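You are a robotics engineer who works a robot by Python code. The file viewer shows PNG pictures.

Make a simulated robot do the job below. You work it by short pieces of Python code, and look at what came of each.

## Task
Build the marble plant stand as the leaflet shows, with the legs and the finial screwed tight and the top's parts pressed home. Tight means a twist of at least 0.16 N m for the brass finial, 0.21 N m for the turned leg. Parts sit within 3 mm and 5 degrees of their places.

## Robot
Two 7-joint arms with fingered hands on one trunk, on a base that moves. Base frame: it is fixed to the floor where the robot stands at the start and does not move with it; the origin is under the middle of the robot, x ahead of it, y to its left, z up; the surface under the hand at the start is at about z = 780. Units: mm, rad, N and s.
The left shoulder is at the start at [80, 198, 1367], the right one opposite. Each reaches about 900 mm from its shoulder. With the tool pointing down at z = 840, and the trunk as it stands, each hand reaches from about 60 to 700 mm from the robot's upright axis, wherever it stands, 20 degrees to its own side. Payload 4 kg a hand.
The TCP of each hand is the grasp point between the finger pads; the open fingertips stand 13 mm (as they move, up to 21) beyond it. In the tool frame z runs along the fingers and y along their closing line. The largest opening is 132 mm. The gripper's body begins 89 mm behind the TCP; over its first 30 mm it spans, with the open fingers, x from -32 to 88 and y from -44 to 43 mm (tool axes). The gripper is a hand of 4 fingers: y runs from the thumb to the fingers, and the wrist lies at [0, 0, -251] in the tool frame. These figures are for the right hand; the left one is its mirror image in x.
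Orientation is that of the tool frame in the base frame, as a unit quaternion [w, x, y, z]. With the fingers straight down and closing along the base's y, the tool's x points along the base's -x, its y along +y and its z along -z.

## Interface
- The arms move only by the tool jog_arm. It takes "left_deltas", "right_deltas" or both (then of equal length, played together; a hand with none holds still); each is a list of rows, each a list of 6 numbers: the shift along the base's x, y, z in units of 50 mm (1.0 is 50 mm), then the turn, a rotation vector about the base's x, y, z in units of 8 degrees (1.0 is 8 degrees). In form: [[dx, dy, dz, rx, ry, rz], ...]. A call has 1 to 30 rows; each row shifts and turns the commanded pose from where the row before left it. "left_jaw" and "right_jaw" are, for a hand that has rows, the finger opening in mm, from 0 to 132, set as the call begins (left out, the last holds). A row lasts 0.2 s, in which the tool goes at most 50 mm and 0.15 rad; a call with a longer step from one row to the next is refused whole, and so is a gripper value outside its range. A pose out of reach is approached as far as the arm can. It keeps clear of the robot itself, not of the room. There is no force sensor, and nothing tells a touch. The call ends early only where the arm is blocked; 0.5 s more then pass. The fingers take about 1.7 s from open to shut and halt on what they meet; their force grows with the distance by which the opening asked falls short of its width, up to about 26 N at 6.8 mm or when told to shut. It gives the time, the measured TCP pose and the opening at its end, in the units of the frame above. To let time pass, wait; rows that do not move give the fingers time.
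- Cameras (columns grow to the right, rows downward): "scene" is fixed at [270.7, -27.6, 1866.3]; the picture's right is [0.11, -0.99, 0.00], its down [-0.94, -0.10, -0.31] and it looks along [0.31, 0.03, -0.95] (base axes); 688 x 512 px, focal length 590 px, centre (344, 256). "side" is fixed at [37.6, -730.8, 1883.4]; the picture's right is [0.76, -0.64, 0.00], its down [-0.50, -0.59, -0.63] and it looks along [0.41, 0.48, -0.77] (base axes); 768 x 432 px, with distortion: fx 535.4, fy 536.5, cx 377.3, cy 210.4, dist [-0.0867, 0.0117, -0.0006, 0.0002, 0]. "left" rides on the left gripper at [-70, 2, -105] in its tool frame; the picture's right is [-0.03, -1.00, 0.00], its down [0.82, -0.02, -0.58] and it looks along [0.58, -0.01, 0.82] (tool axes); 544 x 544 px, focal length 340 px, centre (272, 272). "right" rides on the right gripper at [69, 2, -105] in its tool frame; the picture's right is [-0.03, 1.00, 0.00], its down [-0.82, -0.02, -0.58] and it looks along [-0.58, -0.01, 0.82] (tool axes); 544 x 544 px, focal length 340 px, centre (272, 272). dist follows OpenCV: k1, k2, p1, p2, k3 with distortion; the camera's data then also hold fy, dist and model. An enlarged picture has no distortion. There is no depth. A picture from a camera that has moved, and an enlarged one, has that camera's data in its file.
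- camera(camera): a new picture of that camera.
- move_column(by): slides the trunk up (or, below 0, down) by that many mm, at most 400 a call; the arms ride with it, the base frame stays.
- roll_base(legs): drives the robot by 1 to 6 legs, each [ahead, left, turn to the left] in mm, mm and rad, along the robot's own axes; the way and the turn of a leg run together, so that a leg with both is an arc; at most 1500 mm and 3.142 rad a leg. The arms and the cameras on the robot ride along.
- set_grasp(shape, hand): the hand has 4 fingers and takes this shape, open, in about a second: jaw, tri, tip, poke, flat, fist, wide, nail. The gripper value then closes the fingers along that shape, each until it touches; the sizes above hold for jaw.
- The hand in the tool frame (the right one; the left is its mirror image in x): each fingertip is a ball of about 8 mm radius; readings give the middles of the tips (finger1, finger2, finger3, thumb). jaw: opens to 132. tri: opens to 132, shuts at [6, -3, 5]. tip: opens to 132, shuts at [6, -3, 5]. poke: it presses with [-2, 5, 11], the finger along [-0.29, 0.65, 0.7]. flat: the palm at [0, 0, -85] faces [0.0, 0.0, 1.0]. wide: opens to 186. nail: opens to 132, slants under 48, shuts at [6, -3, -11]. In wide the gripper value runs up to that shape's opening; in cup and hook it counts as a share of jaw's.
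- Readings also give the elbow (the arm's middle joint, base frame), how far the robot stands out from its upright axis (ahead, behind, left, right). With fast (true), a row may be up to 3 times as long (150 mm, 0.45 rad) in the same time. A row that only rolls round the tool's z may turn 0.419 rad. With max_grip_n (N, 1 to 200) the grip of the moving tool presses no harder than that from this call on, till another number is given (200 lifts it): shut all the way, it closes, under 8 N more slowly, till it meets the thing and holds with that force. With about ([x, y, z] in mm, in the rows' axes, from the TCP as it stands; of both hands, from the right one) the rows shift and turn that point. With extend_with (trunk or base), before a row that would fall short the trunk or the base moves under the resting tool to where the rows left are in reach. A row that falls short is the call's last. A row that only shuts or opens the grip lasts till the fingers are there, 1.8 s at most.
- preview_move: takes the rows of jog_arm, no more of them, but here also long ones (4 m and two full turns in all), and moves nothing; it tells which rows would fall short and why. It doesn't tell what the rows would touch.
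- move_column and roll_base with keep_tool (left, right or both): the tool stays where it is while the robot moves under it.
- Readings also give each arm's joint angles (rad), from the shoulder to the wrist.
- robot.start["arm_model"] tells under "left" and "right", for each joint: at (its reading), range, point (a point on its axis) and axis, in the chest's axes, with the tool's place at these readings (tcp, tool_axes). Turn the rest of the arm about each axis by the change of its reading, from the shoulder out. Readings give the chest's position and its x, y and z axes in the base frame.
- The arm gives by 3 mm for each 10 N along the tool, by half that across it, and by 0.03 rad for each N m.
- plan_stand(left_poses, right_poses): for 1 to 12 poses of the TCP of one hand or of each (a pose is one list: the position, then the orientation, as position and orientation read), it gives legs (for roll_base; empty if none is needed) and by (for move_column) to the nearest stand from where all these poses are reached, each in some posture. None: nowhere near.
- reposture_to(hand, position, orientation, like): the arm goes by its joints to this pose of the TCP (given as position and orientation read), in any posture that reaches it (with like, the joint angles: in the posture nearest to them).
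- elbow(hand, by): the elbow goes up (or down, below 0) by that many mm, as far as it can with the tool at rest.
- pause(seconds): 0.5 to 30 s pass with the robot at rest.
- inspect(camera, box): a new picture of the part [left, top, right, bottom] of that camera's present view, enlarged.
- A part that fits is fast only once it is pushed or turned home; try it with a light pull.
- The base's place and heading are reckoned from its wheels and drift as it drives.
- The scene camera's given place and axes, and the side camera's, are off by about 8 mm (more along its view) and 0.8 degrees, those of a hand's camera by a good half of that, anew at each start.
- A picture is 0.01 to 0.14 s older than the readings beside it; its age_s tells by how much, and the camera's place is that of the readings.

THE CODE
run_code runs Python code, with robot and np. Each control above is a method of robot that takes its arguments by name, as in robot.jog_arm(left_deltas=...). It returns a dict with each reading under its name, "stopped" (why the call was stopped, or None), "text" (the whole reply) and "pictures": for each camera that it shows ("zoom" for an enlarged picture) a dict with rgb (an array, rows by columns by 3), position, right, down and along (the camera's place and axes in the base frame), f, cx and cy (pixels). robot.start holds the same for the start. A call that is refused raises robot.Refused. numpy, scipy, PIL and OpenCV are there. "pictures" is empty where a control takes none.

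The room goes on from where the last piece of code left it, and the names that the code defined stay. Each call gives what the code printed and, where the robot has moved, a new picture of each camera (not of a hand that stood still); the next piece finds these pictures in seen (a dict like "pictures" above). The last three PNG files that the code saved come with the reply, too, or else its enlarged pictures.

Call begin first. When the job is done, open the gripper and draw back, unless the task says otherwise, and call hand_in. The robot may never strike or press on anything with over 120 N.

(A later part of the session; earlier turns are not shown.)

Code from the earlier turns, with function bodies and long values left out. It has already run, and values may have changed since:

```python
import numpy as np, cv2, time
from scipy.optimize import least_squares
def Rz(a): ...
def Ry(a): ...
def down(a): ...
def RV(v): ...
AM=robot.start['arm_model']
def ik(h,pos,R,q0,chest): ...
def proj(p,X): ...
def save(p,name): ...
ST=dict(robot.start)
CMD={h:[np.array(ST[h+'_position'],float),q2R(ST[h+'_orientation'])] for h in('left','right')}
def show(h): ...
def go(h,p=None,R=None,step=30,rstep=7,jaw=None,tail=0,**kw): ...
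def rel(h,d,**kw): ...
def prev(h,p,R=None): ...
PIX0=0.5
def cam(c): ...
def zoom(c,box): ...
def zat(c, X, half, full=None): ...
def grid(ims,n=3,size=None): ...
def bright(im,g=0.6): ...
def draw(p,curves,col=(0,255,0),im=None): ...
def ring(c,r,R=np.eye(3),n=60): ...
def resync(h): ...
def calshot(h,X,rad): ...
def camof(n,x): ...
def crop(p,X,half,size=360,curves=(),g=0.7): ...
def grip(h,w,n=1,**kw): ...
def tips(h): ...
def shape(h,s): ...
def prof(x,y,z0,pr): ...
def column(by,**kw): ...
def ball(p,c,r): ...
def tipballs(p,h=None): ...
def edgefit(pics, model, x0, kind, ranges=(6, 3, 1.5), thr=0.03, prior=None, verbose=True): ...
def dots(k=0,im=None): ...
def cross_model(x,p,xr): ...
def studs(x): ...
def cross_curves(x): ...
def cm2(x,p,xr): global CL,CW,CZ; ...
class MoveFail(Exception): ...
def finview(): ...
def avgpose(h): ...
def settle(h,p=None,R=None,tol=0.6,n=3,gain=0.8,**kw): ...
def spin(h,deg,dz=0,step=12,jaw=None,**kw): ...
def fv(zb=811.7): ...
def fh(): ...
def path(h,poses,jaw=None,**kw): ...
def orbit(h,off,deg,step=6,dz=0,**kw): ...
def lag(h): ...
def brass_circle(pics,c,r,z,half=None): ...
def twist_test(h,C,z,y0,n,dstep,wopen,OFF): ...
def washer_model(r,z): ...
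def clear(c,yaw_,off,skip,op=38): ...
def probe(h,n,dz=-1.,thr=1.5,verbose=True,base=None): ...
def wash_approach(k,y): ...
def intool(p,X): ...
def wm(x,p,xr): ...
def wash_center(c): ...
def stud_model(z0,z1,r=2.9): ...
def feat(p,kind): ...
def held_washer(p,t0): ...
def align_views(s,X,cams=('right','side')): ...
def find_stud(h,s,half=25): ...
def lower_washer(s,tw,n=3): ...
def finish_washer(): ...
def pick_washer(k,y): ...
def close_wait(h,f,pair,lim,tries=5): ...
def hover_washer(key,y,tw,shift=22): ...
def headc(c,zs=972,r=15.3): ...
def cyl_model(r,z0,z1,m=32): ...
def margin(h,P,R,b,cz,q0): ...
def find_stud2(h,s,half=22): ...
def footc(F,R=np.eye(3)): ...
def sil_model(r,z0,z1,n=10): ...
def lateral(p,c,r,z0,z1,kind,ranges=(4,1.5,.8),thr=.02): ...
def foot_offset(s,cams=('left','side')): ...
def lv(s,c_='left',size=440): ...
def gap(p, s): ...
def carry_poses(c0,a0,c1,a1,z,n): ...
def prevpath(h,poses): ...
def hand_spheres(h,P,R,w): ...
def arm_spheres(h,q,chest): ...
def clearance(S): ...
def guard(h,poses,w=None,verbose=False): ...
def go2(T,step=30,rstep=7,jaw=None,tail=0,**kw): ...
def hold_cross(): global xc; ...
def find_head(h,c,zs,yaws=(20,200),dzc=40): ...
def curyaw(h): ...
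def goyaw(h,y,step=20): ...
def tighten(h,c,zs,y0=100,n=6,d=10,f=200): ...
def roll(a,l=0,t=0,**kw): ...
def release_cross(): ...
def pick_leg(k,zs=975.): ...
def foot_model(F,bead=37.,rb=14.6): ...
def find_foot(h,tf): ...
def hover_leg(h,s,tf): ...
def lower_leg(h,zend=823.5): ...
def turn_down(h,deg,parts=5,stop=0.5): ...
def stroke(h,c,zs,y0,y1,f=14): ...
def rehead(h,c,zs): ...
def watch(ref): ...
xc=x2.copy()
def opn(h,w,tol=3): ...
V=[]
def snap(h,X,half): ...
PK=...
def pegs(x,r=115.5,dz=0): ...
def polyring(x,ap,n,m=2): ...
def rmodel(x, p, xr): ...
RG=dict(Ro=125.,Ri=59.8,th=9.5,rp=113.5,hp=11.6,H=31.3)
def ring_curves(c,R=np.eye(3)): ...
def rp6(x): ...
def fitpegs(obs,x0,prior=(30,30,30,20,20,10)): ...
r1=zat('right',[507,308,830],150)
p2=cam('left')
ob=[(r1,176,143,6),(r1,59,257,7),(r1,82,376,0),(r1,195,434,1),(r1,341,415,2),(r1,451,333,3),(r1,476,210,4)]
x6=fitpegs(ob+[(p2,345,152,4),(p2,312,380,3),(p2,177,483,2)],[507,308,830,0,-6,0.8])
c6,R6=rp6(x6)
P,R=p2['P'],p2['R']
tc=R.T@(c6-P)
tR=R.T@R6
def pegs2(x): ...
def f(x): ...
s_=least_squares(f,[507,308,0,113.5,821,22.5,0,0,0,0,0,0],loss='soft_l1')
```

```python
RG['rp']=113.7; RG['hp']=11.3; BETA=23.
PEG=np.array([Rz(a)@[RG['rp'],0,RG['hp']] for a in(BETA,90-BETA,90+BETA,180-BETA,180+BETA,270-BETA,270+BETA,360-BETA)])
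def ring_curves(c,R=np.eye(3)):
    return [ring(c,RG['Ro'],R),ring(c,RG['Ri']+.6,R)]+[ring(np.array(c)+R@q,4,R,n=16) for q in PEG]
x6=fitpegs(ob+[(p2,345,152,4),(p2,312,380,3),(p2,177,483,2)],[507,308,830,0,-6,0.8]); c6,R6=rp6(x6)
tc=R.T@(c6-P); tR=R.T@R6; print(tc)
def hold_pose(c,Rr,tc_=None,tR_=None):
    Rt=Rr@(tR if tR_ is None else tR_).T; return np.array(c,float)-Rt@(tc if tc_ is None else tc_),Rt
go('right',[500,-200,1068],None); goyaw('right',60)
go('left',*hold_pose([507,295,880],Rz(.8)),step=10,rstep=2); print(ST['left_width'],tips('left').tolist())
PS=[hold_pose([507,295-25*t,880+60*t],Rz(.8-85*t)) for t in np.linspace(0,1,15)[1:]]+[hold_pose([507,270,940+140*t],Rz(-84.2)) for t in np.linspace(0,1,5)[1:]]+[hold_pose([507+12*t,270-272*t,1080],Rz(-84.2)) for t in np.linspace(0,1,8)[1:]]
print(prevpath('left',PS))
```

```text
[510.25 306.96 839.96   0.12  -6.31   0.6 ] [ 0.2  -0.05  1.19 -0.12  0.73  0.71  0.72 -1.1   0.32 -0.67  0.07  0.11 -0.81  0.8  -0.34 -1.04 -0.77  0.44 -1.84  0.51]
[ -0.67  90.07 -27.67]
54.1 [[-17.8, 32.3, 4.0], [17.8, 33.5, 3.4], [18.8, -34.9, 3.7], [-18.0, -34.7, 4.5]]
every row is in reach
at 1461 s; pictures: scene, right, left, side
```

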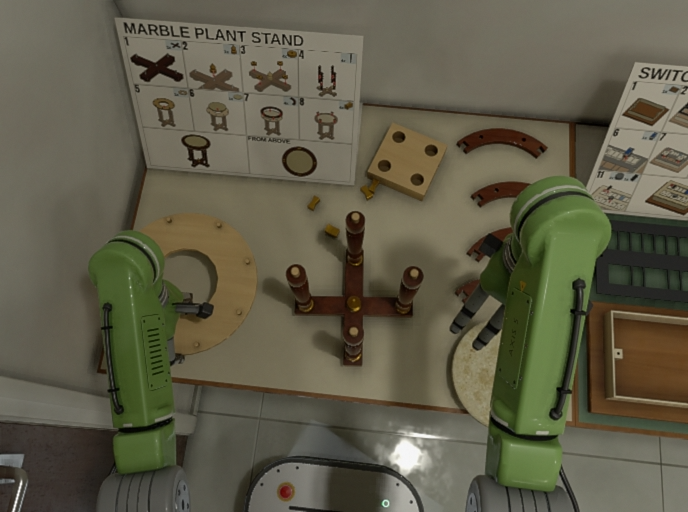

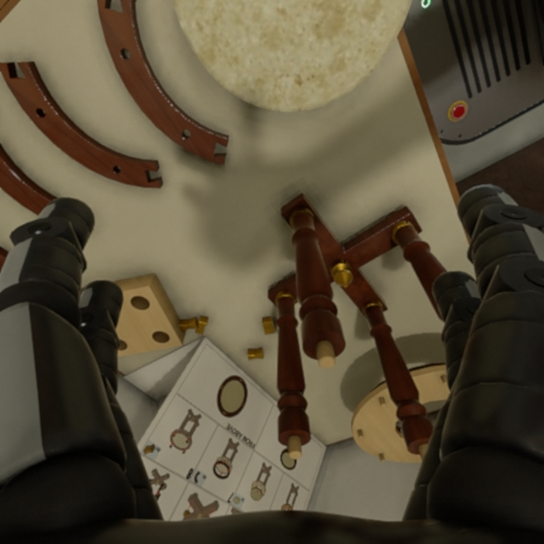

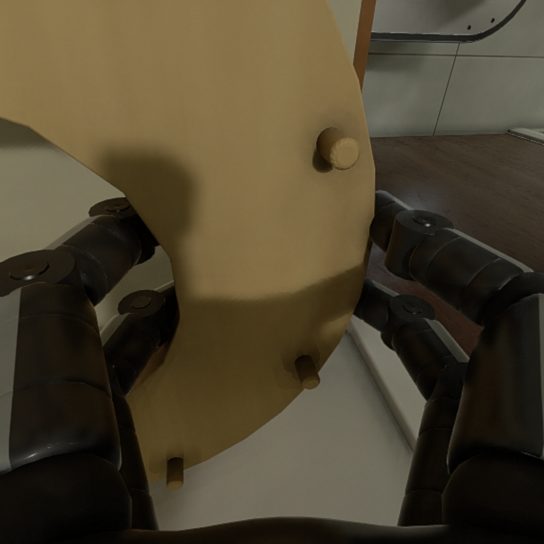

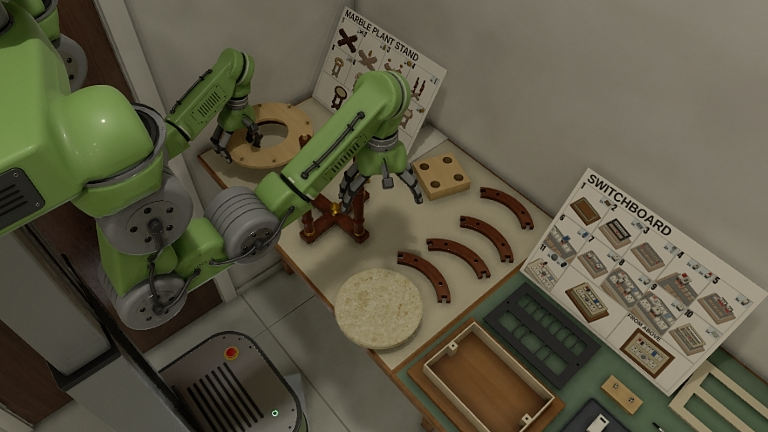

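```python
PS=[hold_pose([507,295-25*t,880+60*t],Rz(.8-85*t)) for t in np.linspace(0,1,25)[1:]]+[hold_pose([507,270,940+145*t],Rz(-84.2)) for t in np.linspace(0,1,11)[1:]]
path('left',PS); print(ST['left_width'],tips('left').tolist()); show('left')
Rv=Rz(60)@Ry(-60)@down(0)
for pv in([470,-170,930],[500,-190,930],[520,-200,920]): print(pv,prev('right',pv,Rv))
```

```text
54.1 [[-17.8, 32.3, 4.0], [17.8, 33.5, 3.4], [18.8, -34.9, 3.7], [-18.0, -34.7, 4.5]]
left pos [ 498.4  363.2 1075.6] yaw -174.1 zax [-0.02, 0.194, -0.981] err [ 0.43 -0.14 -0.2 ] rot err(deg) [-0.2  -0.12 -0.05] w 54.1 q [0.257, -0.138, 1.417, 0.787, 1.752, 2.724, 0.131]
[470, -170, 930] /8 right hand would fall short: row 5, 6, 7, 8 (row 5: joint 5 at its end (1 is at the shoulder); short by 6.0 mm and 0.035 rad; another posture of the arm reaches the last pose; with extend_with the robot looks for a place from which the rows are in reach)
[500, -190, 930] /8 right hand would fall short: row 5, 6, 7, 8 (row 5: joint 5 at its end (1 is at the shoulder); short by 6.0 mm and 0.035 rad; another posture of the arm reaches the last pose; with extend_with the robot looks for a place from which the rows are in reach)
[520, -200, 920] /8 right hand would fall short: row 5, 6, 7, 8 (row 5: joint 5 at its end (1 is at the shoulder); short by 7.0 mm and 0.052 rad; another posture of the arm reaches the last pose; with extend_with the robot looks for a place from which the rows are in reach)
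at 1469 s; pictures: scene, left, side
```

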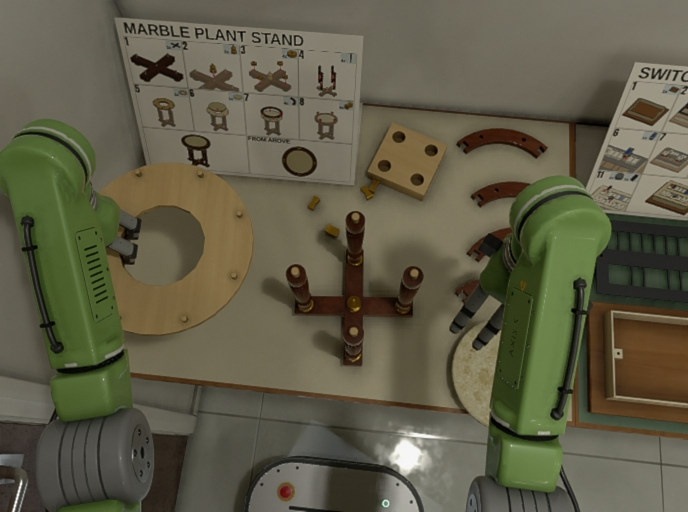

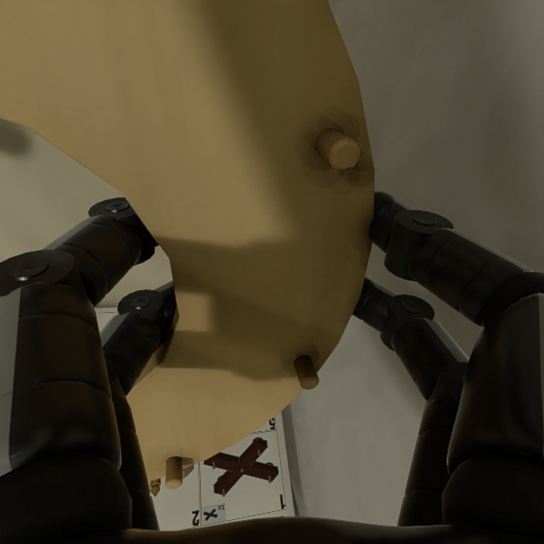

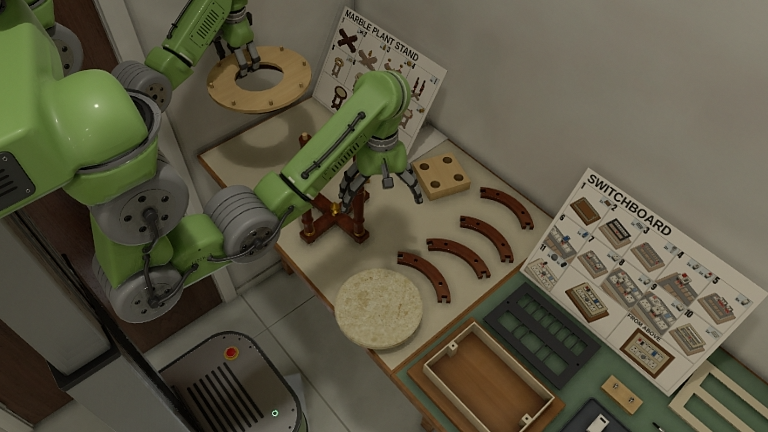

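```python
q0=np.array(ST['right_joint angles']); chest=np.array(ST['chest position']); rg=np.array(AM['right']['range']); out=[]
tgt=np.array([519,-2,1040.])
for az in(0,15,30,45,60):
  for tilt in(50,60,70):
    for dist in(260,330):
      for zc in(900,950):
        Rv=Rz(az)@Ry(-tilt)@down(0)
        C=np.r_[tgt[:2]-dist*np.array([np.cos(np.radians(az+12)),np.sin(np.radians(az+12))]),zc]; pv=C-Rv@np.array([69,2,-105.])
        el=np.degrees(np.arctan2(tgt[2]-zc,dist-87)); off=90+el-tilt-35.3
        if off>33: continue
        q,e=ik('right',pv,Rv,q0,chest); m=np.minimum(q-rg[:,0],rg[:,1]-q).min()
        cl_=clearance(np.vstack([hand_spheres('right',pv,Rv,132),arm_spheres('right',q,chest)]))
        if e<1: out.append((az,tilt,dist,zc,pv.round(),round(off),round(m,2),cl_[0],q.round(2)))
for o in out: print(o)
```

```text
(0, 50, 260, 950, array([389., -58., 935.]), 32, np.float64(0.26), 14.2, array([-0.92, -0.89,  0.69,  1.84,  2.03,  1.34,  2.26]))
(0, 50, 330, 950, array([321., -73., 935.]), 25, np.float64(0.13), 72.6, array([-1.27, -1.02,  0.64,  1.95,  1.82,  1.6 ,  2.47]))
(0, 60, 260, 950, array([390., -58., 957.]), 22, np.float64(0.23), 15.2, array([-1.04, -0.92,  0.66,  1.84,  1.79,  1.32,  2.48]))
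(0, 60, 330, 900, array([322., -73., 907.]), 25, np.float64(0.16), 74.0, array([-1.46, -1.  ,  0.65,  1.72,  1.58,  1.64,  2.77]))
(0, 60, 330, 950, array([322., -73., 957.]), 15, np.float64(0.11), 74.0, array([-1.46, -1.04,  0.65,  1.9 ,  1.56,  1.74,  2.6 ]))
(0, 70, 260, 900, array([387., -58., 929.]), 24, np.float64(0.16), 19.6, array([-1.16, -0.9 ,  0.65,  1.61,  1.49,  1.32,  2.84]))
(0, 70, 260, 950, array([387., -58., 979.]), 12, np.float64(0.21), 19.6, array([-1.16, -0.95,  0.66,  1.79,  1.53,  1.38,  2.67]))
(0, 70, 330, 900, array([318., -73., 929.]), 15, np.float64(0.16), 79.6, array([-1.63, -0.99,  0.67,  1.63,  1.33,  1.86,  2.81]))
(0, 70, 330, 950, array([318., -73., 979.]), 5, np.float64(0.11), 79.6, array([-1.63, -1.05,  0.68,  1.82,  1.3 ,  1.93,  2.65]))
(15, 50, 260, 950, array([408., -90., 935.]), 32, np.float64(0.12), 4.3, array([-0.42, -1.03,  0.73,  1.87,  2.74,  0.83,  1.6 ]))
(15, 50, 330, 950, array([ 346., -121.,  935.]), 25, np.float64(0.0), 73.0, array([-0.38, -1.15,  0.52,  2.1 ,  2.81,  0.7 ,  1.59]))
(15, 60, 260, 950, array([409., -90., 957.]), 22, np.float64(0.11), 5.7, array([-0.45, -1.04,  0.62,  1.93,  2.64,  0.57,  1.84]))
(15, 60, 330, 900, array([ 347., -121.,  907.]), 25, np.float64(0.07), 74.4, array([-0.43, -1.08,  0.39,  1.96,  2.48,  0.31,  2.15]))
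(15, 60, 330, 950, array([ 347., -121.,  957.]), 15, np.float64(0.0), 74.4, array([-0.43, -1.15,  0.4 ,  2.13,  2.62,  0.43,  1.93]))
(15, 70, 260, 900, array([406., -90., 929.]), 24, np.float64(0.31), 11.3, array([-0.5 , -0.84,  0.25,  1.93,  2.02,  0.29,  2.61]))
(15, 70, 260, 950, array([406., -90., 979.]), 12, np.float64(0.18), 11.3, array([-0.5 , -0.97,  0.4 ,  2.03,  2.31,  0.38,  2.27]))
(15, 70, 330, 950, array([ 344., -122.,  979.]), 5, np.float64(0.06), 80.0, array([-0.55, -1.09,  0.21,  2.19,  1.84,  0.34,  2.79]))
at 1469 s; pictures: none, as the robot has not moved
```

```python
def lookpose(h,pv,zdir,tgt):
    z=np.array(zdir,float); z/=np.linalg.norm(z); d=tgt-(np.array(pv)-105*z); x=-(d-(d@z)*z); x/=np.linalg.norm(x)
    if h=='left': x=-x
    Rv=np.c_[x,np.cross(z,x),z]; C=pv+Rv@np.array([69 if h=='right' else -69,2,-105.]); d=tgt-C
    return Rv,C,np.degrees(np.arccos(d@z/np.linalg.norm(d)))-35.3
out=[]
for az in(0,15,30):
  for tilt in(50,60,70):
    for pv in([430,-190,930],[470,-200,930],[500,-200,930],[400,-160,930],[450,-200,970]):
        pv=np.array(pv,float); Rv,C,off=lookpose('right',pv,Rz(az)@Ry(-tilt)@[0,0,-1],tgt)
        if off>26: continue
        q,e=ik('right',pv,Rv,q0,chest); m=np.minimum(q-rg[:,0],rg[:,1]-q).min()
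        cl_=clearance(np.vstack([hand_spheres('right',pv,Rv,132),arm_spheres('right',q,chest)]))
        if e<1 and m>.05: print(az,tilt,pv,C.round(),round(off),round(m,2),cl_[0],q.round(2),prev('right',pv,Rv)[:90])
```

```text
0 70 [ 400. -160.  930.] [ 285. -210.  921.] 22 0.15 71.4 [-0.49 -1.    0.45  1.83  1.64  0.54  2.13] /9 every row is in reach
at 1469 s; pictures: scene, side
```

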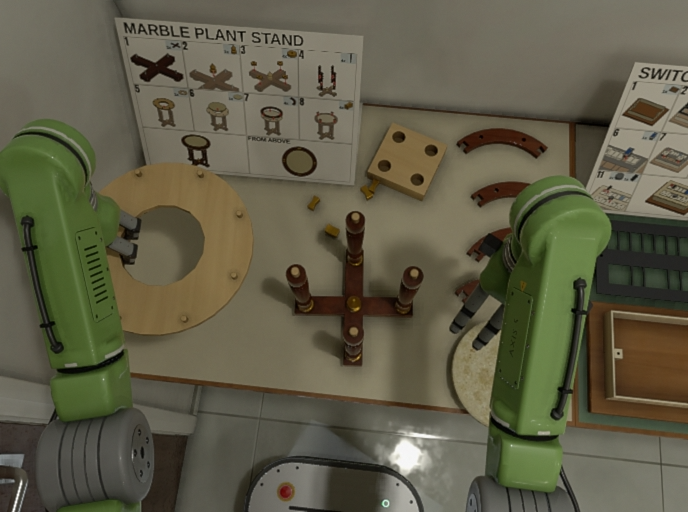

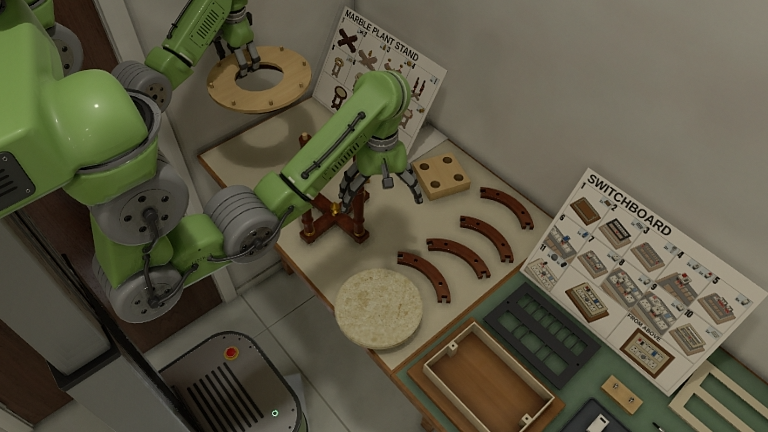

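```python
pv=np.array([400.,-160,930]); Rv,C,off=lookpose('right',pv,Ry(-70)@[0,0,-1],tgt)
go('right',[440,-200,1020],None); go('right',pv+[0,-10,15],Rv); go('right',pv,Rv); show('right')
go('left',*hold_pose([519,-2,1085],Rz(-84.2)),step=15); print(ST['left_width'],tips('left').tolist())
z=zat('right',[519,-2,1040],150); save(bright(z,.5),'a.png')
```

```text
right pos [ 400.7 -159.8  929.3] yaw 47.3 zax [0.939, -0.006, -0.344] err [ 0.7  0.2 -0.7] rot err(deg) [-0.03  0.15 -0.35] w 131.6 q [-0.48, -0.747, -0.049, 2.171, 1.794, 0.583, 1.925]
54.2 [[-17.8, 32.3, 4.0], [17.8, 33.5, 3.4], [18.8, -34.9, 3.7], [-19.3, -34.3, 4.6]]
at 1478 s; pictures: scene, right, left, side, a.png
```

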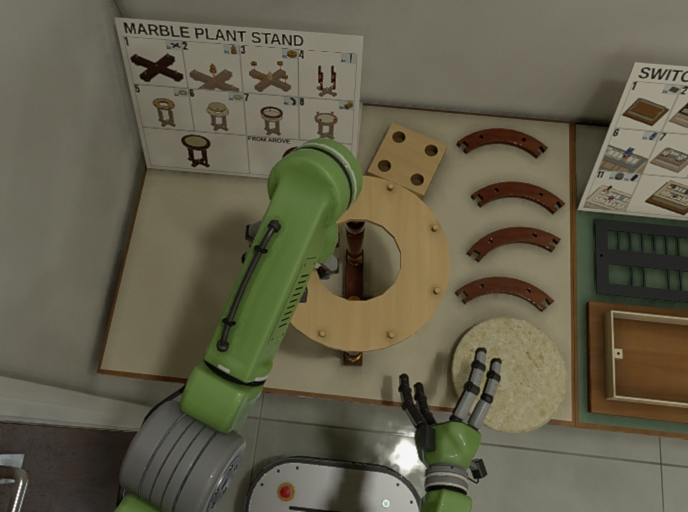

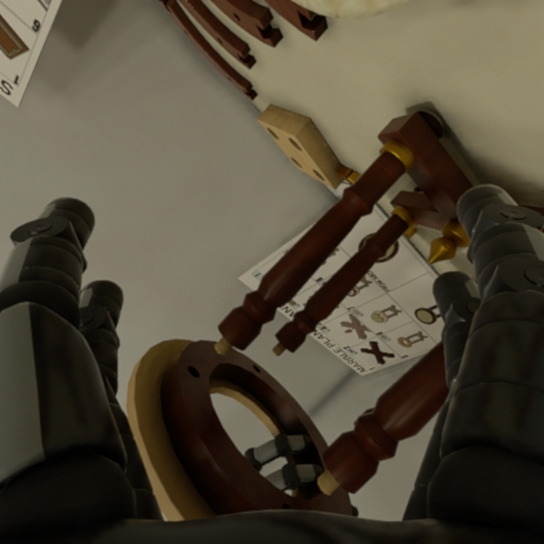

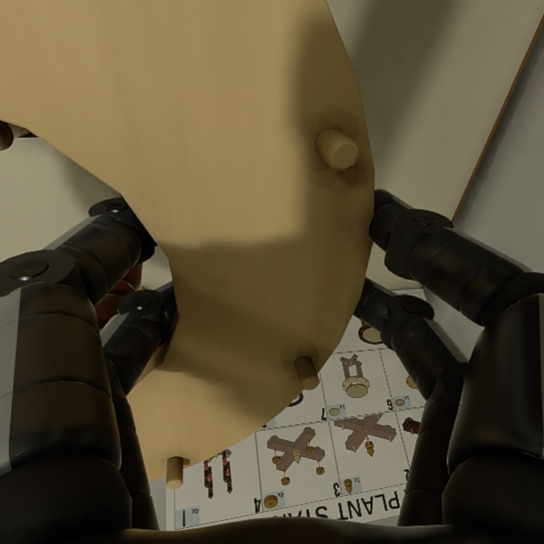

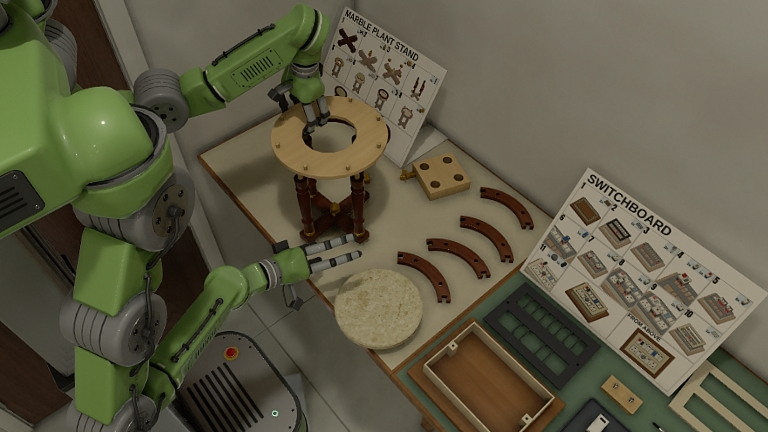

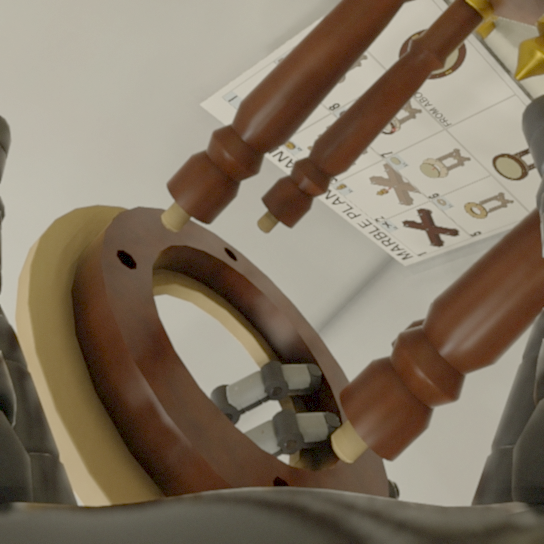

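```python
cr=np.array([519,-2,1066.]); Rr=Rz(-84.2)
pv=np.array([385.,-140,925]); Rv,C,off=lookpose('right',pv,Rz(8)@Ry(-72)@[0,0,-1],tgt); print(C,off,prev('right',pv,Rv))
go('right',pv,Rv)
settle('left',*hold_pose(cr,Rr),step=6)
def upright(p):
    # rotate picture so that world up is up
    up=np.array([p['right'][2],p['down'][2]]); a=np.arctan2(up[0],-up[1]); H,W=p['rgb'].shape[:2]
    c_,s_=np.cos(a),np.sin(a); r=c_*p['right']+s_*p['down']; d=-s_*p['right']+c_*p['down']
    return r,d
def view(p,X,half,size=400,g=.55,up=(0,0,1)):
    # virtual camera at the same place, looking straight at X, world up
    a=np.array(X)-p['position']; dist=np.linalg.norm(a); a/=dist; r=np.cross(a,up); r/=np.linalg.norm(r); d=np.cross(a,r)
    q=dict(p); q.update(right=r,down=d,along=a,f=size/2/half*dist,cx=size/2,cy=size/2); q.pop('fy',None); q['dist']=None
    u,v=np.meshgrid(np.arange(size)+.5,np.arange(size)+.5); W=p['position']+100*(a+((u-size/2)/q['f'])[...,None]*r+((v-size/2)/q['f'])[...,None]*d)
    uv=(proj(p,W.reshape(-1,3))-PIX0).astype(np.float32).reshape(size,size,2)
    q['rgb']=bright(cv2.remap(p['rgb'],uv[...,0],uv[...,1],cv2.INTER_CUBIC),g); return q
def pairs(h='right',z=1029):
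    full=cam(h); o={}
    for k,s_ in studs(xc).items():
        X=np.r_[s_[:2],z]; o[k]=view(zat(h,X,32,full),X,22)
    return o
A=pairs(); save(grid(list(A.values()),4),'a.png')
```

```text
[ 274.45 -195.91  903.93] 15.772094303300548 /2 every row is in reach
at 1482 s; pictures: scene, right, left, side, a.png
```

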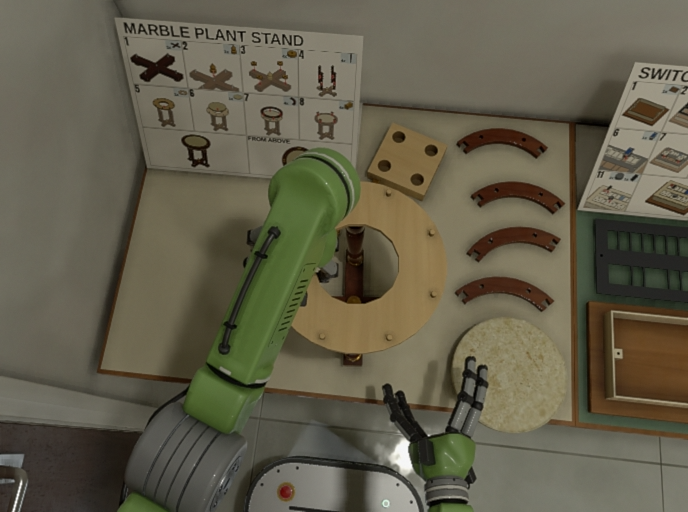

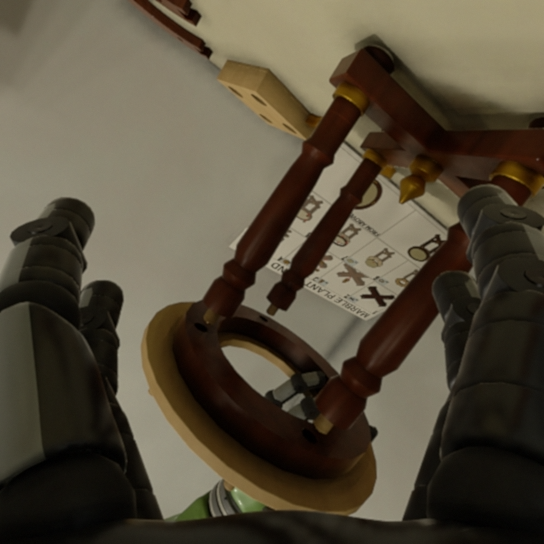

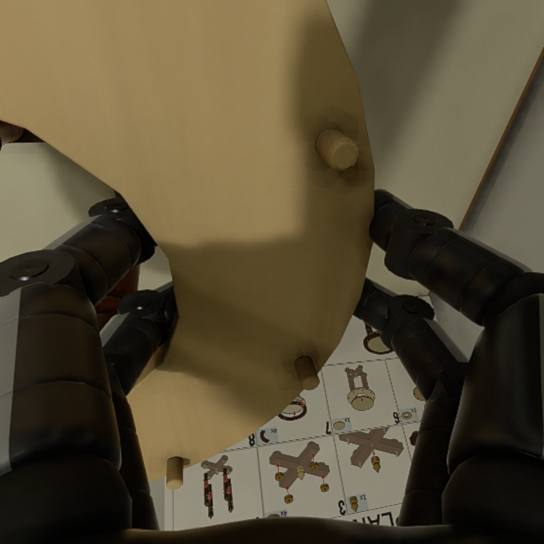

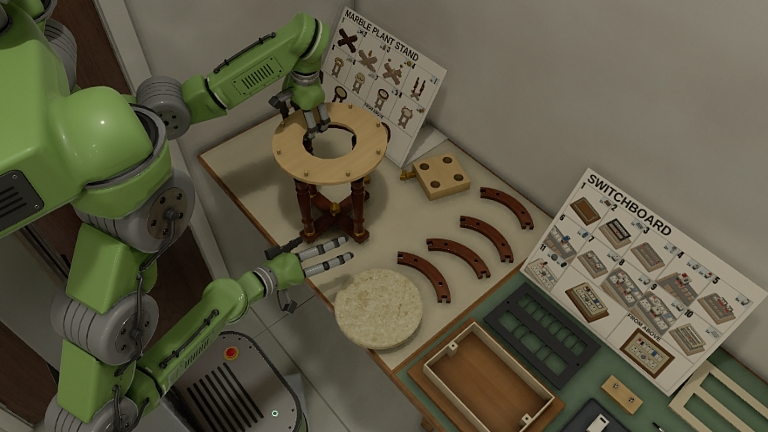

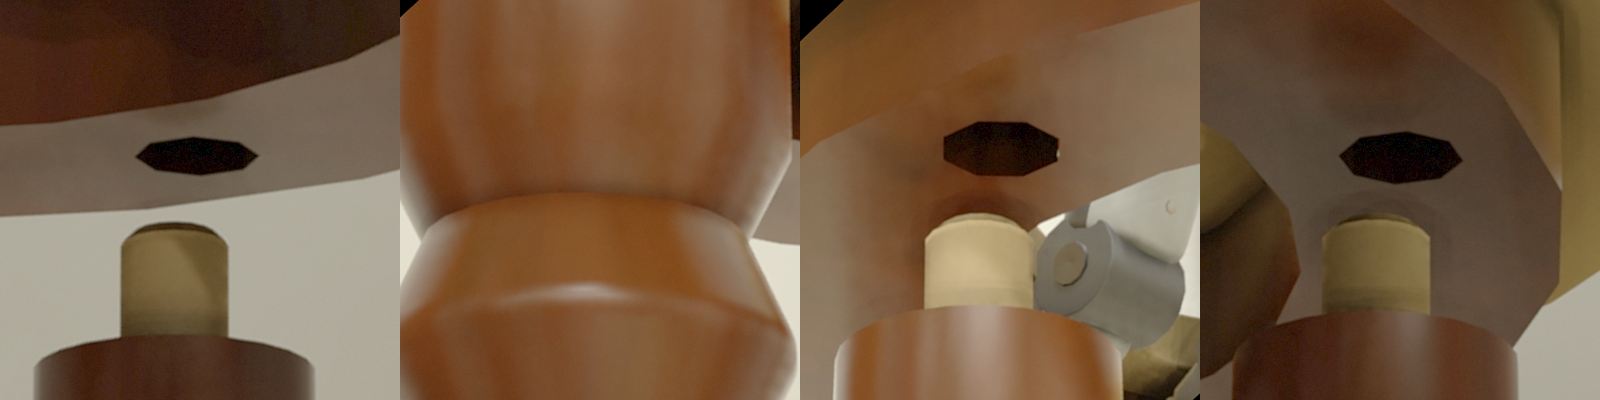

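```python
q0=np.array(ST['right_joint angles']); chest=np.array(ST['chest position'])
for az in(-10,0,10):
  for tilt in(60,72):
    for pv in([330,-40,915],[330,-10,915],[340,20,915],[560,-250,930],[620,-250,930]):
        pv=np.array(pv,float); Rv2,C,off=lookpose('right',pv,Rz(az)@Ry(-tilt)@[0,0,-1],tgt)
        if off>24: continue
        q,e=ik('right',pv,Rv2,q0,chest); m=np.minimum(q-rg[:,0],rg[:,1]-q).min()
        cl_=clearance(np.vstack([hand_spheres('right',pv,Rv2,132),arm_spheres('right',q,chest)]))
        if e<1 and m>.02: print(az,tilt,pv,C.round(),round(off),round(m,2),cl_[0],q.round(2),prev('right',pv,Rv2)[:100])
```

```text
-10 60 [330. -40. 915.] [204. -39. 911.] 19 0.45 75.5 [-1.42 -0.48  0.11  2.03  1.43  2.01  2.08] /5 every row is in reach
-10 60 [330. -10. 915.] [205.   0. 909.] 18 0.43 87.9 [-1.44 -0.39  0.11  1.97  1.4   2.05  2.18] /5 every row is in reach
-10 60 [340.  20. 915.] [216.  41. 908.] 18 0.45 76.0 [-1.42 -0.29  0.1   1.9   1.41  2.03  2.31] /6 every row is in reach
-10 72 [330. -40. 915.] [208. -43. 886.] 12 0.34 74.5 [-1.53 -0.41  0.01  1.92  1.2   2.07  2.16] /4 every row is in reach
-10 72 [330. -10. 915.] [209.  -2. 883.] 11 0.33 88.6 [-1.53 -0.32  0.01  1.85  1.18  2.09  2.28] /5 every row is in reach
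-10 72 [340.  20. 915.] [220.  39. 882.] 10 0.37 78.8 [-1.5  -0.23 -0.    1.79  1.2   2.05  2.45] /6 every row is in reach
0 60 [330. -40. 915.] [205. -51. 908.] 18 0.43 82.7 [-1.41 -0.57  0.05  2.14  1.57  1.75  2.3 ] /5 every row is in reach
0 60 [330. -10. 915.] [205. -11. 908.] 18 0.43 89.3 [-1.43 -0.48  0.06  2.08  1.54  1.8   2.4 ] /6 every row is in reach
0 60 [340.  20. 915.] [215.  30. 908.] 18 0.46 70.2 [-1.41 -0.39  0.06  2.01  1.55  1.79  2.51] /7 every row is in reach
0 72 [330. -40. 915.] [209. -53. 883.] 10 0.33 83.6 [-1.54 -0.51 -0.04  2.01  1.31  1.83  2.45] /4 every row is in reach
0 72 [330. -10. 915.] [209. -11. 882.] 10 0.32 91.9 [-1.54 -0.43 -0.03  1.96  1.3   1.85  2.57] /5 every row is in reach
0 72 [340.  20. 915.] [219.  31. 883.] 11 0.28 71.8 [-1.5  -0.34 -0.03  1.9   1.32  1.81  2.72] /6 every row is in reach
10 60 [330. -40. 915.] [206. -61. 908.] 17 0.35 88.7 [-1.33 -0.66 -0.    2.22  1.72  1.43  2.51] /5 every row is in reach
10 60 [330. -10. 915.] [205. -21. 908.] 18 0.4 83.9 [-1.38 -0.58  0.02  2.16  1.69  1.51  2.6 ] /6 every row is in reach
10 60 [340.  20. 915.] [214.  18. 910.] 19 0.31 63.2 [-1.36 -0.48  0.03  2.1   1.71  1.52  2.69] /7 every row is in reach
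10 72 [330. -40. 915.] [211. -61. 882.] 9 0.25 91.1 [-1.5  -0.61 -0.08  2.09  1.4   1.53  2.75] /5 every row is in reach
10 72 [330. -10. 915.] [209. -20. 883.] 10 0.14 85.4 [-1.51 -0.53 -0.06  2.05  1.4   1.57  2.86] /6 every row is in reach
at 1482 s; pictures: scene, side
```

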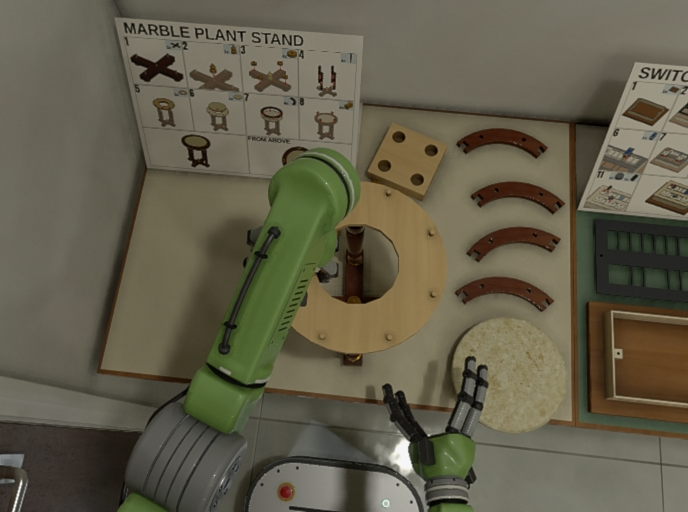

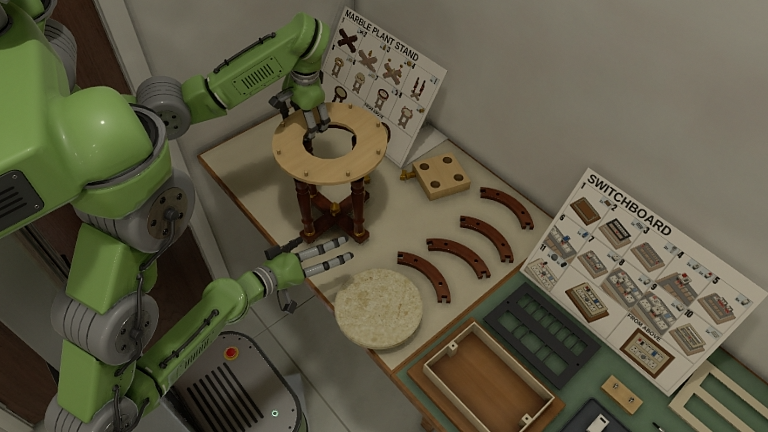

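```python
POSEA=(CMD['right'][0].copy(),CMD['right'][1].copy())
pv=np.array([340.,20,915]); POSEB=(pv,lookpose('right',pv,Rz(-10)@Ry(-60)@[0,0,-1],tgt)[0])
mid=np.array([335.,-90,920]); POSEM=(mid,lookpose('right',mid,Rz(-3)@Ry(-66)@[0,0,-1],tgt)[0])
go('right',*POSEM); go('right',*POSEB); show('right'); show('left')
B=pairs(); save(grid(list(B.values()),4),'a.png')
```

```text
right pos [341.3  19.1 915.9] yaw -7.3 zax [0.853, -0.155, -0.498] err [ 1.3 -0.9  0.9] rot err(deg) [-0.27 -0.11 -0.14] w 131.6 q [-1.421, -0.274, 0.042, 1.936, 1.388, 2.059, 2.302]
left pos [ 510.1   91.7 1057.6] yaw -174.1 zax [-0.022, 0.194, -0.981] err [0.13 0.36 0.8 ] rot err(deg) [-0.21 -0.   -0.04] w 54.2 q [-0.36, -0.054, 1.501, 0.531, 1.656, 2.847, 0.648]
at 1485 s; pictures: scene, right, side, a.png
```

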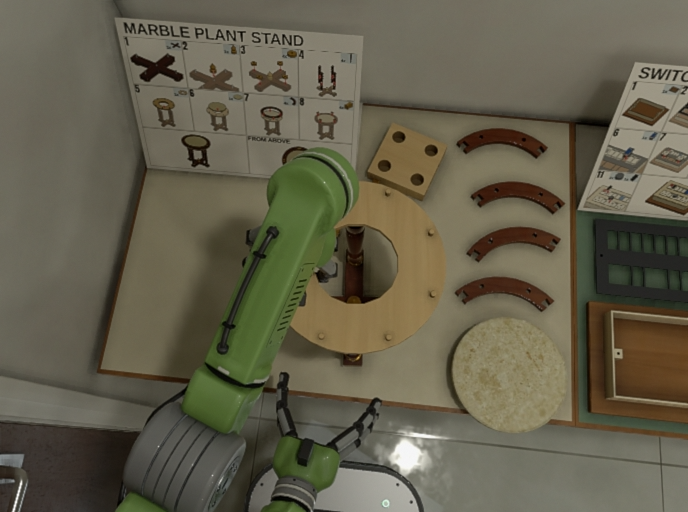

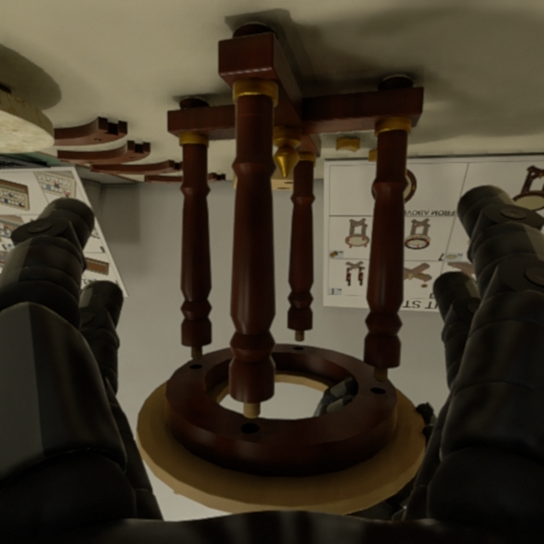

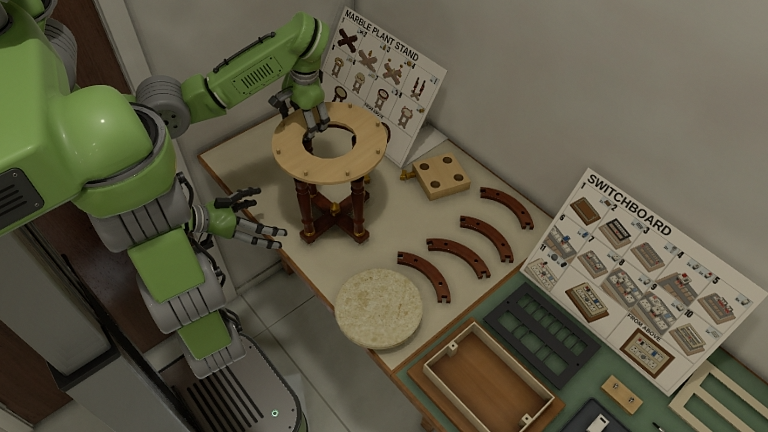

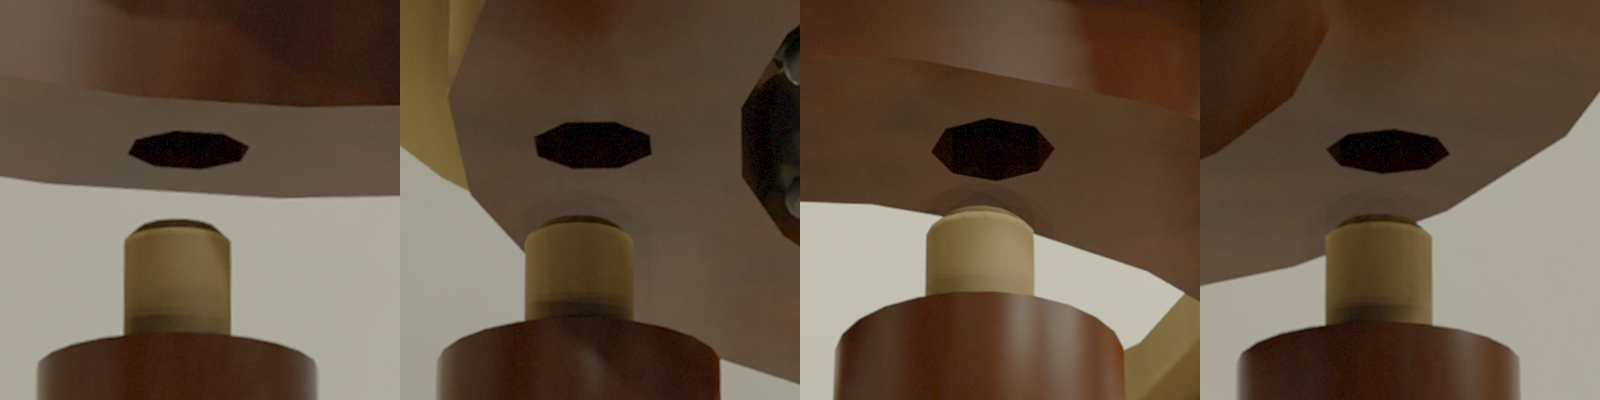

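```python
def solve_off(obs,prior=(5,5,10,2,2,2)):
    S=studs(xc)
    def f(x):
        r=[]
        for p_,k,du,dv in obs:
            X=np.r_[S[k][:2],1026]; d=X-p_['position']; el=np.arctan2(d[2],np.hypot(d[0],d[1])); sc=p_['f']/np.linalg.norm(d)
            D=x[:3]+np.cross(np.radians(x[3:]),np.r_[S[k][:2]-xc[:2],0]); e=(proj(p_,X+D)-proj(p_,X))[0]
            r+=[(e[0]-du)/sc,(e[1]-(dv-4.7*np.sin(el)*sc))/sc*.6]
        return np.r_[r,(x-[0,0,8,0,0,0])/np.array(prior)*.15]
    s=least_squares(f,np.zeros(6)); print('off',s.x,'res',s.fun[:-6]); return s.x
off=solve_off([(A['x+'],'x+',22.5,156-222),(A['x-'],'x-',22,149-212),(A['y-'],'y-',24.5,157-212),
  (B['x+'],'x+',11,150-219),(B['y+'],'y+',13.5,145-215),(B['x-'],'x-',13,149-206),(B['y-'],'y-',9,151-214)])
def movering(d,w,step=3):
    P,R=CMD['left']; c_=P+R@tc+[0,0,-RG['H']]; W=RV(np.radians(w)); go('left',c_+np.array(d)+W@(P-c_),W@R,step=step,rstep=1)
movering([-off[0],-off[1],-(off[2]-4)],-off[3:]); show('left')
B=pairs(); save(grid(list(B.values()),4),'a.png')
```

```text
off [ 1.82 -1.69 10.24  0.36  0.33  0.09] res [-0.21 -0.24  0.12 -0.3  -0.41 -0.18  0.18  0.18  0.43  0.06 -0.1   0.24 -0.19  0.23]
left pos [ 508.7   92.9 1050.6] yaw -174.1 zax [-0.022, 0.194, -0.981] err [ 0.54 -0.28  0.68] rot err(deg) [0.16 0.33 0.04] w 54.2 q [-0.356, -0.07, 1.478, 0.567, 1.667, 2.834, 0.656]
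at 1486 s; pictures: scene, left, side, a.png
```

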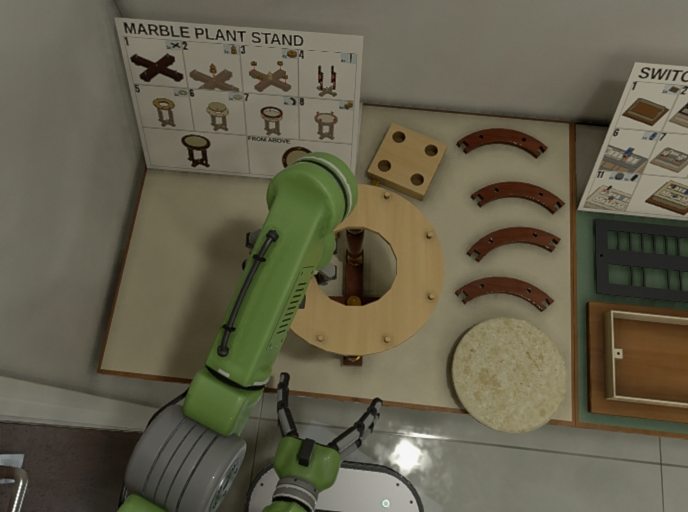

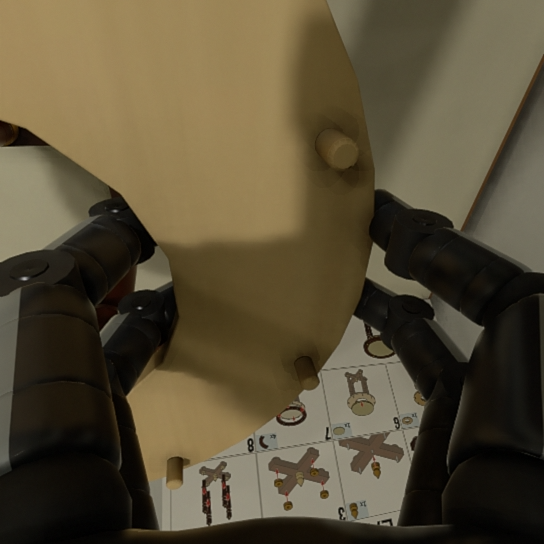

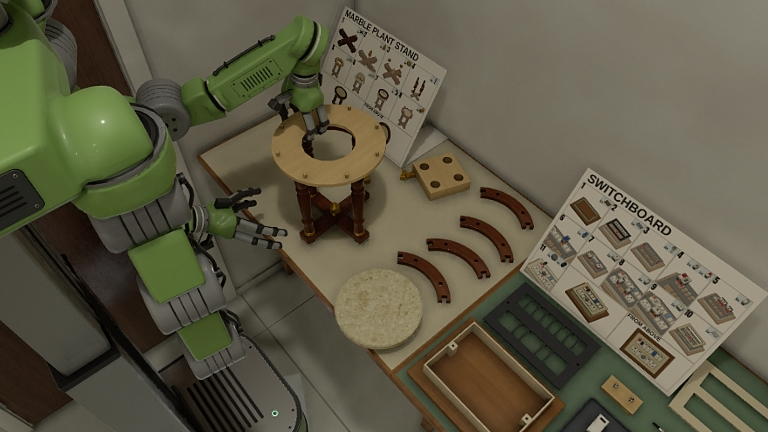

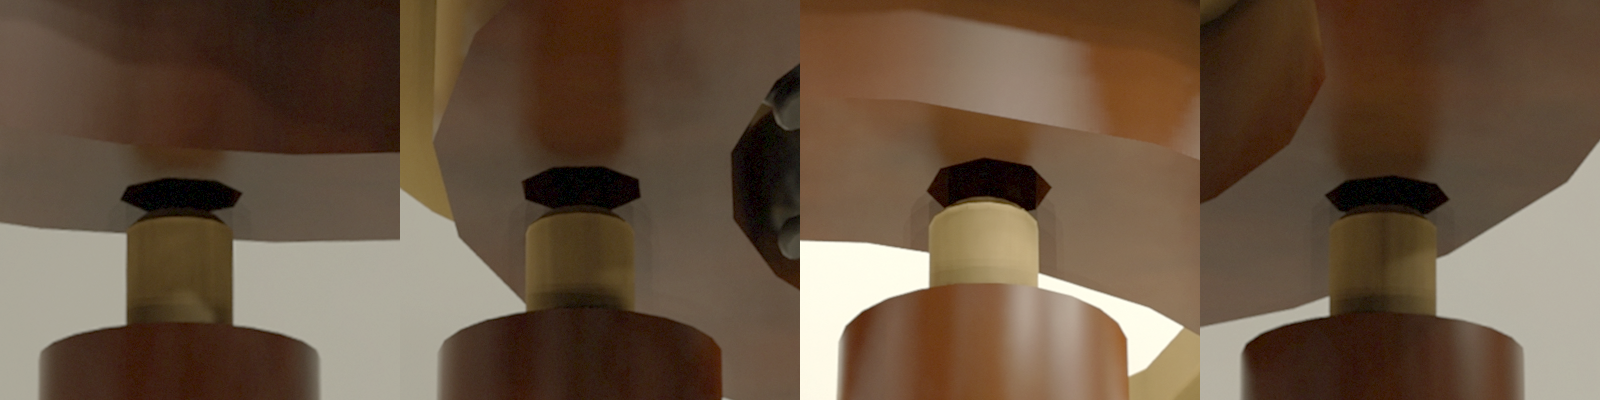

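```python
go('right',*POSEM); go('right',*POSEA); show('left')
A=pairs(); save(grid(list(A.values()),4),'a.png')
```

```text
left pos [ 509.2   94.  1050.4] yaw -174.1 zax [-0.016, 0.193, -0.981] err [1.04 0.82 0.48] rot err(deg) [ 0.06 -0.02  0.01] w 54.2 q [-0.354, -0.077, 1.471, 0.586, 1.676, 2.829, 0.66]
at 1489 s; pictures: scene, right, side, a.png
```

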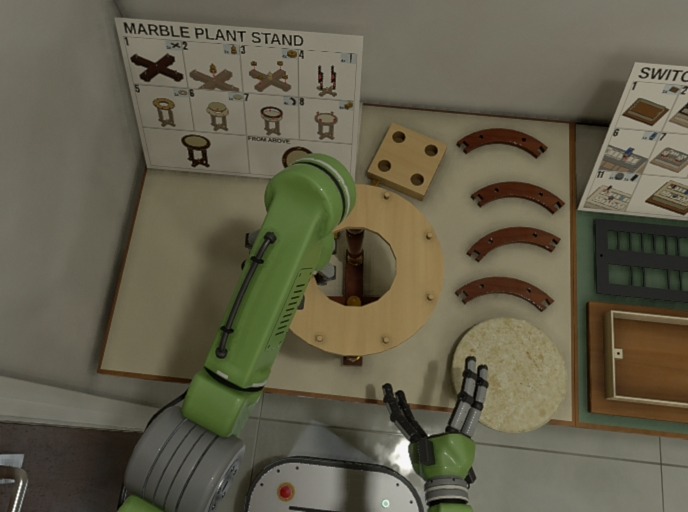

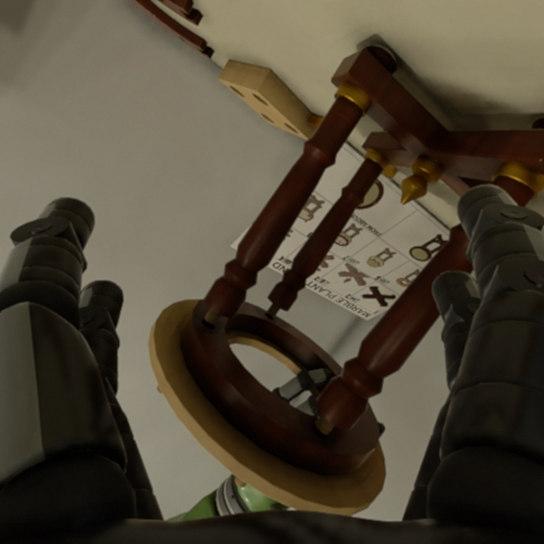

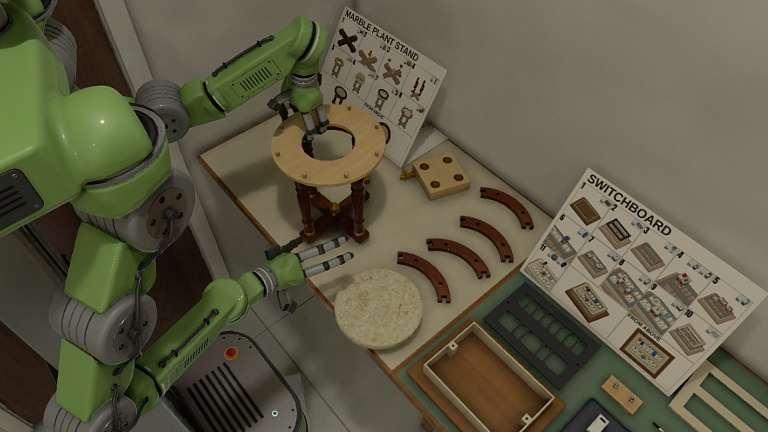

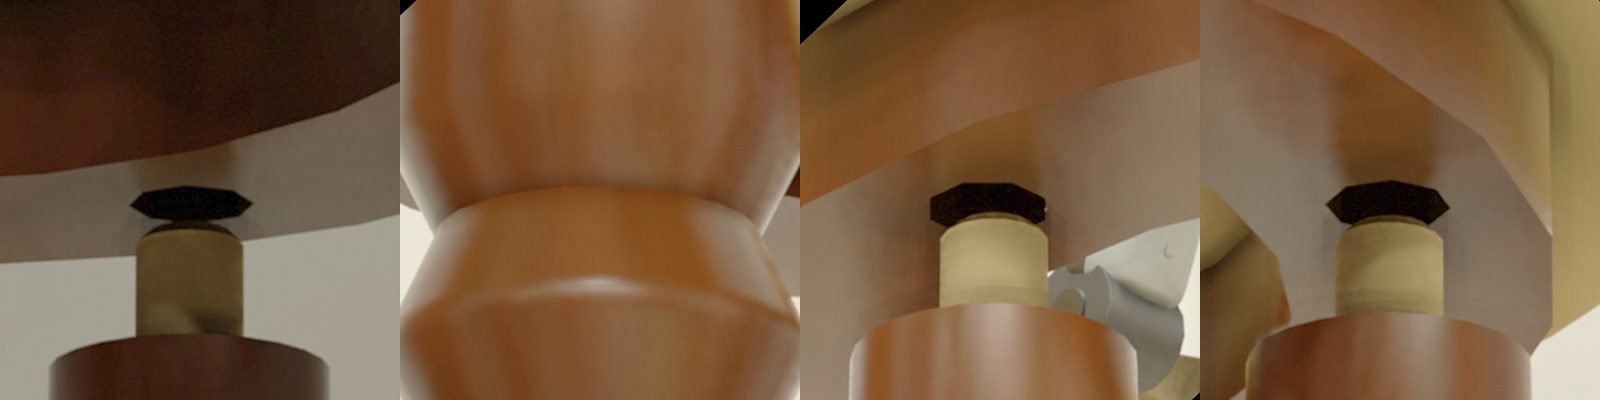

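```python
L=[]
for i in range(5):
    rel('left',[0,0,-1.5]); L.append(lag('left'))
    if L[-1][2]>3: break
print(np.array(L)); print(tips('left').tolist())
A=pairs(z=1022); save(grid(list(A.values()),4),'a.png')
```

```text
[[ 0.16 -0.43  0.29  0.07 -0.06  0.13]
 [ 0.18  0.74 -0.22  0.09 -0.04  0.14]
 [ 0.92  0.83  0.44  0.07 -0.06  0.18]
 [ 1.49  0.69  1.87 -0.08 -0.11  0.14]
 [ 1.33  0.61  3.28 -0.13 -0.19  0.15]]
[[-17.8, 32.3, 4.0], [17.8, 33.5, 3.4], [18.8, -34.9, 3.7], [-17.8, -34.5, 3.8]]
at 1493 s; pictures: scene, left, side, a.png
```

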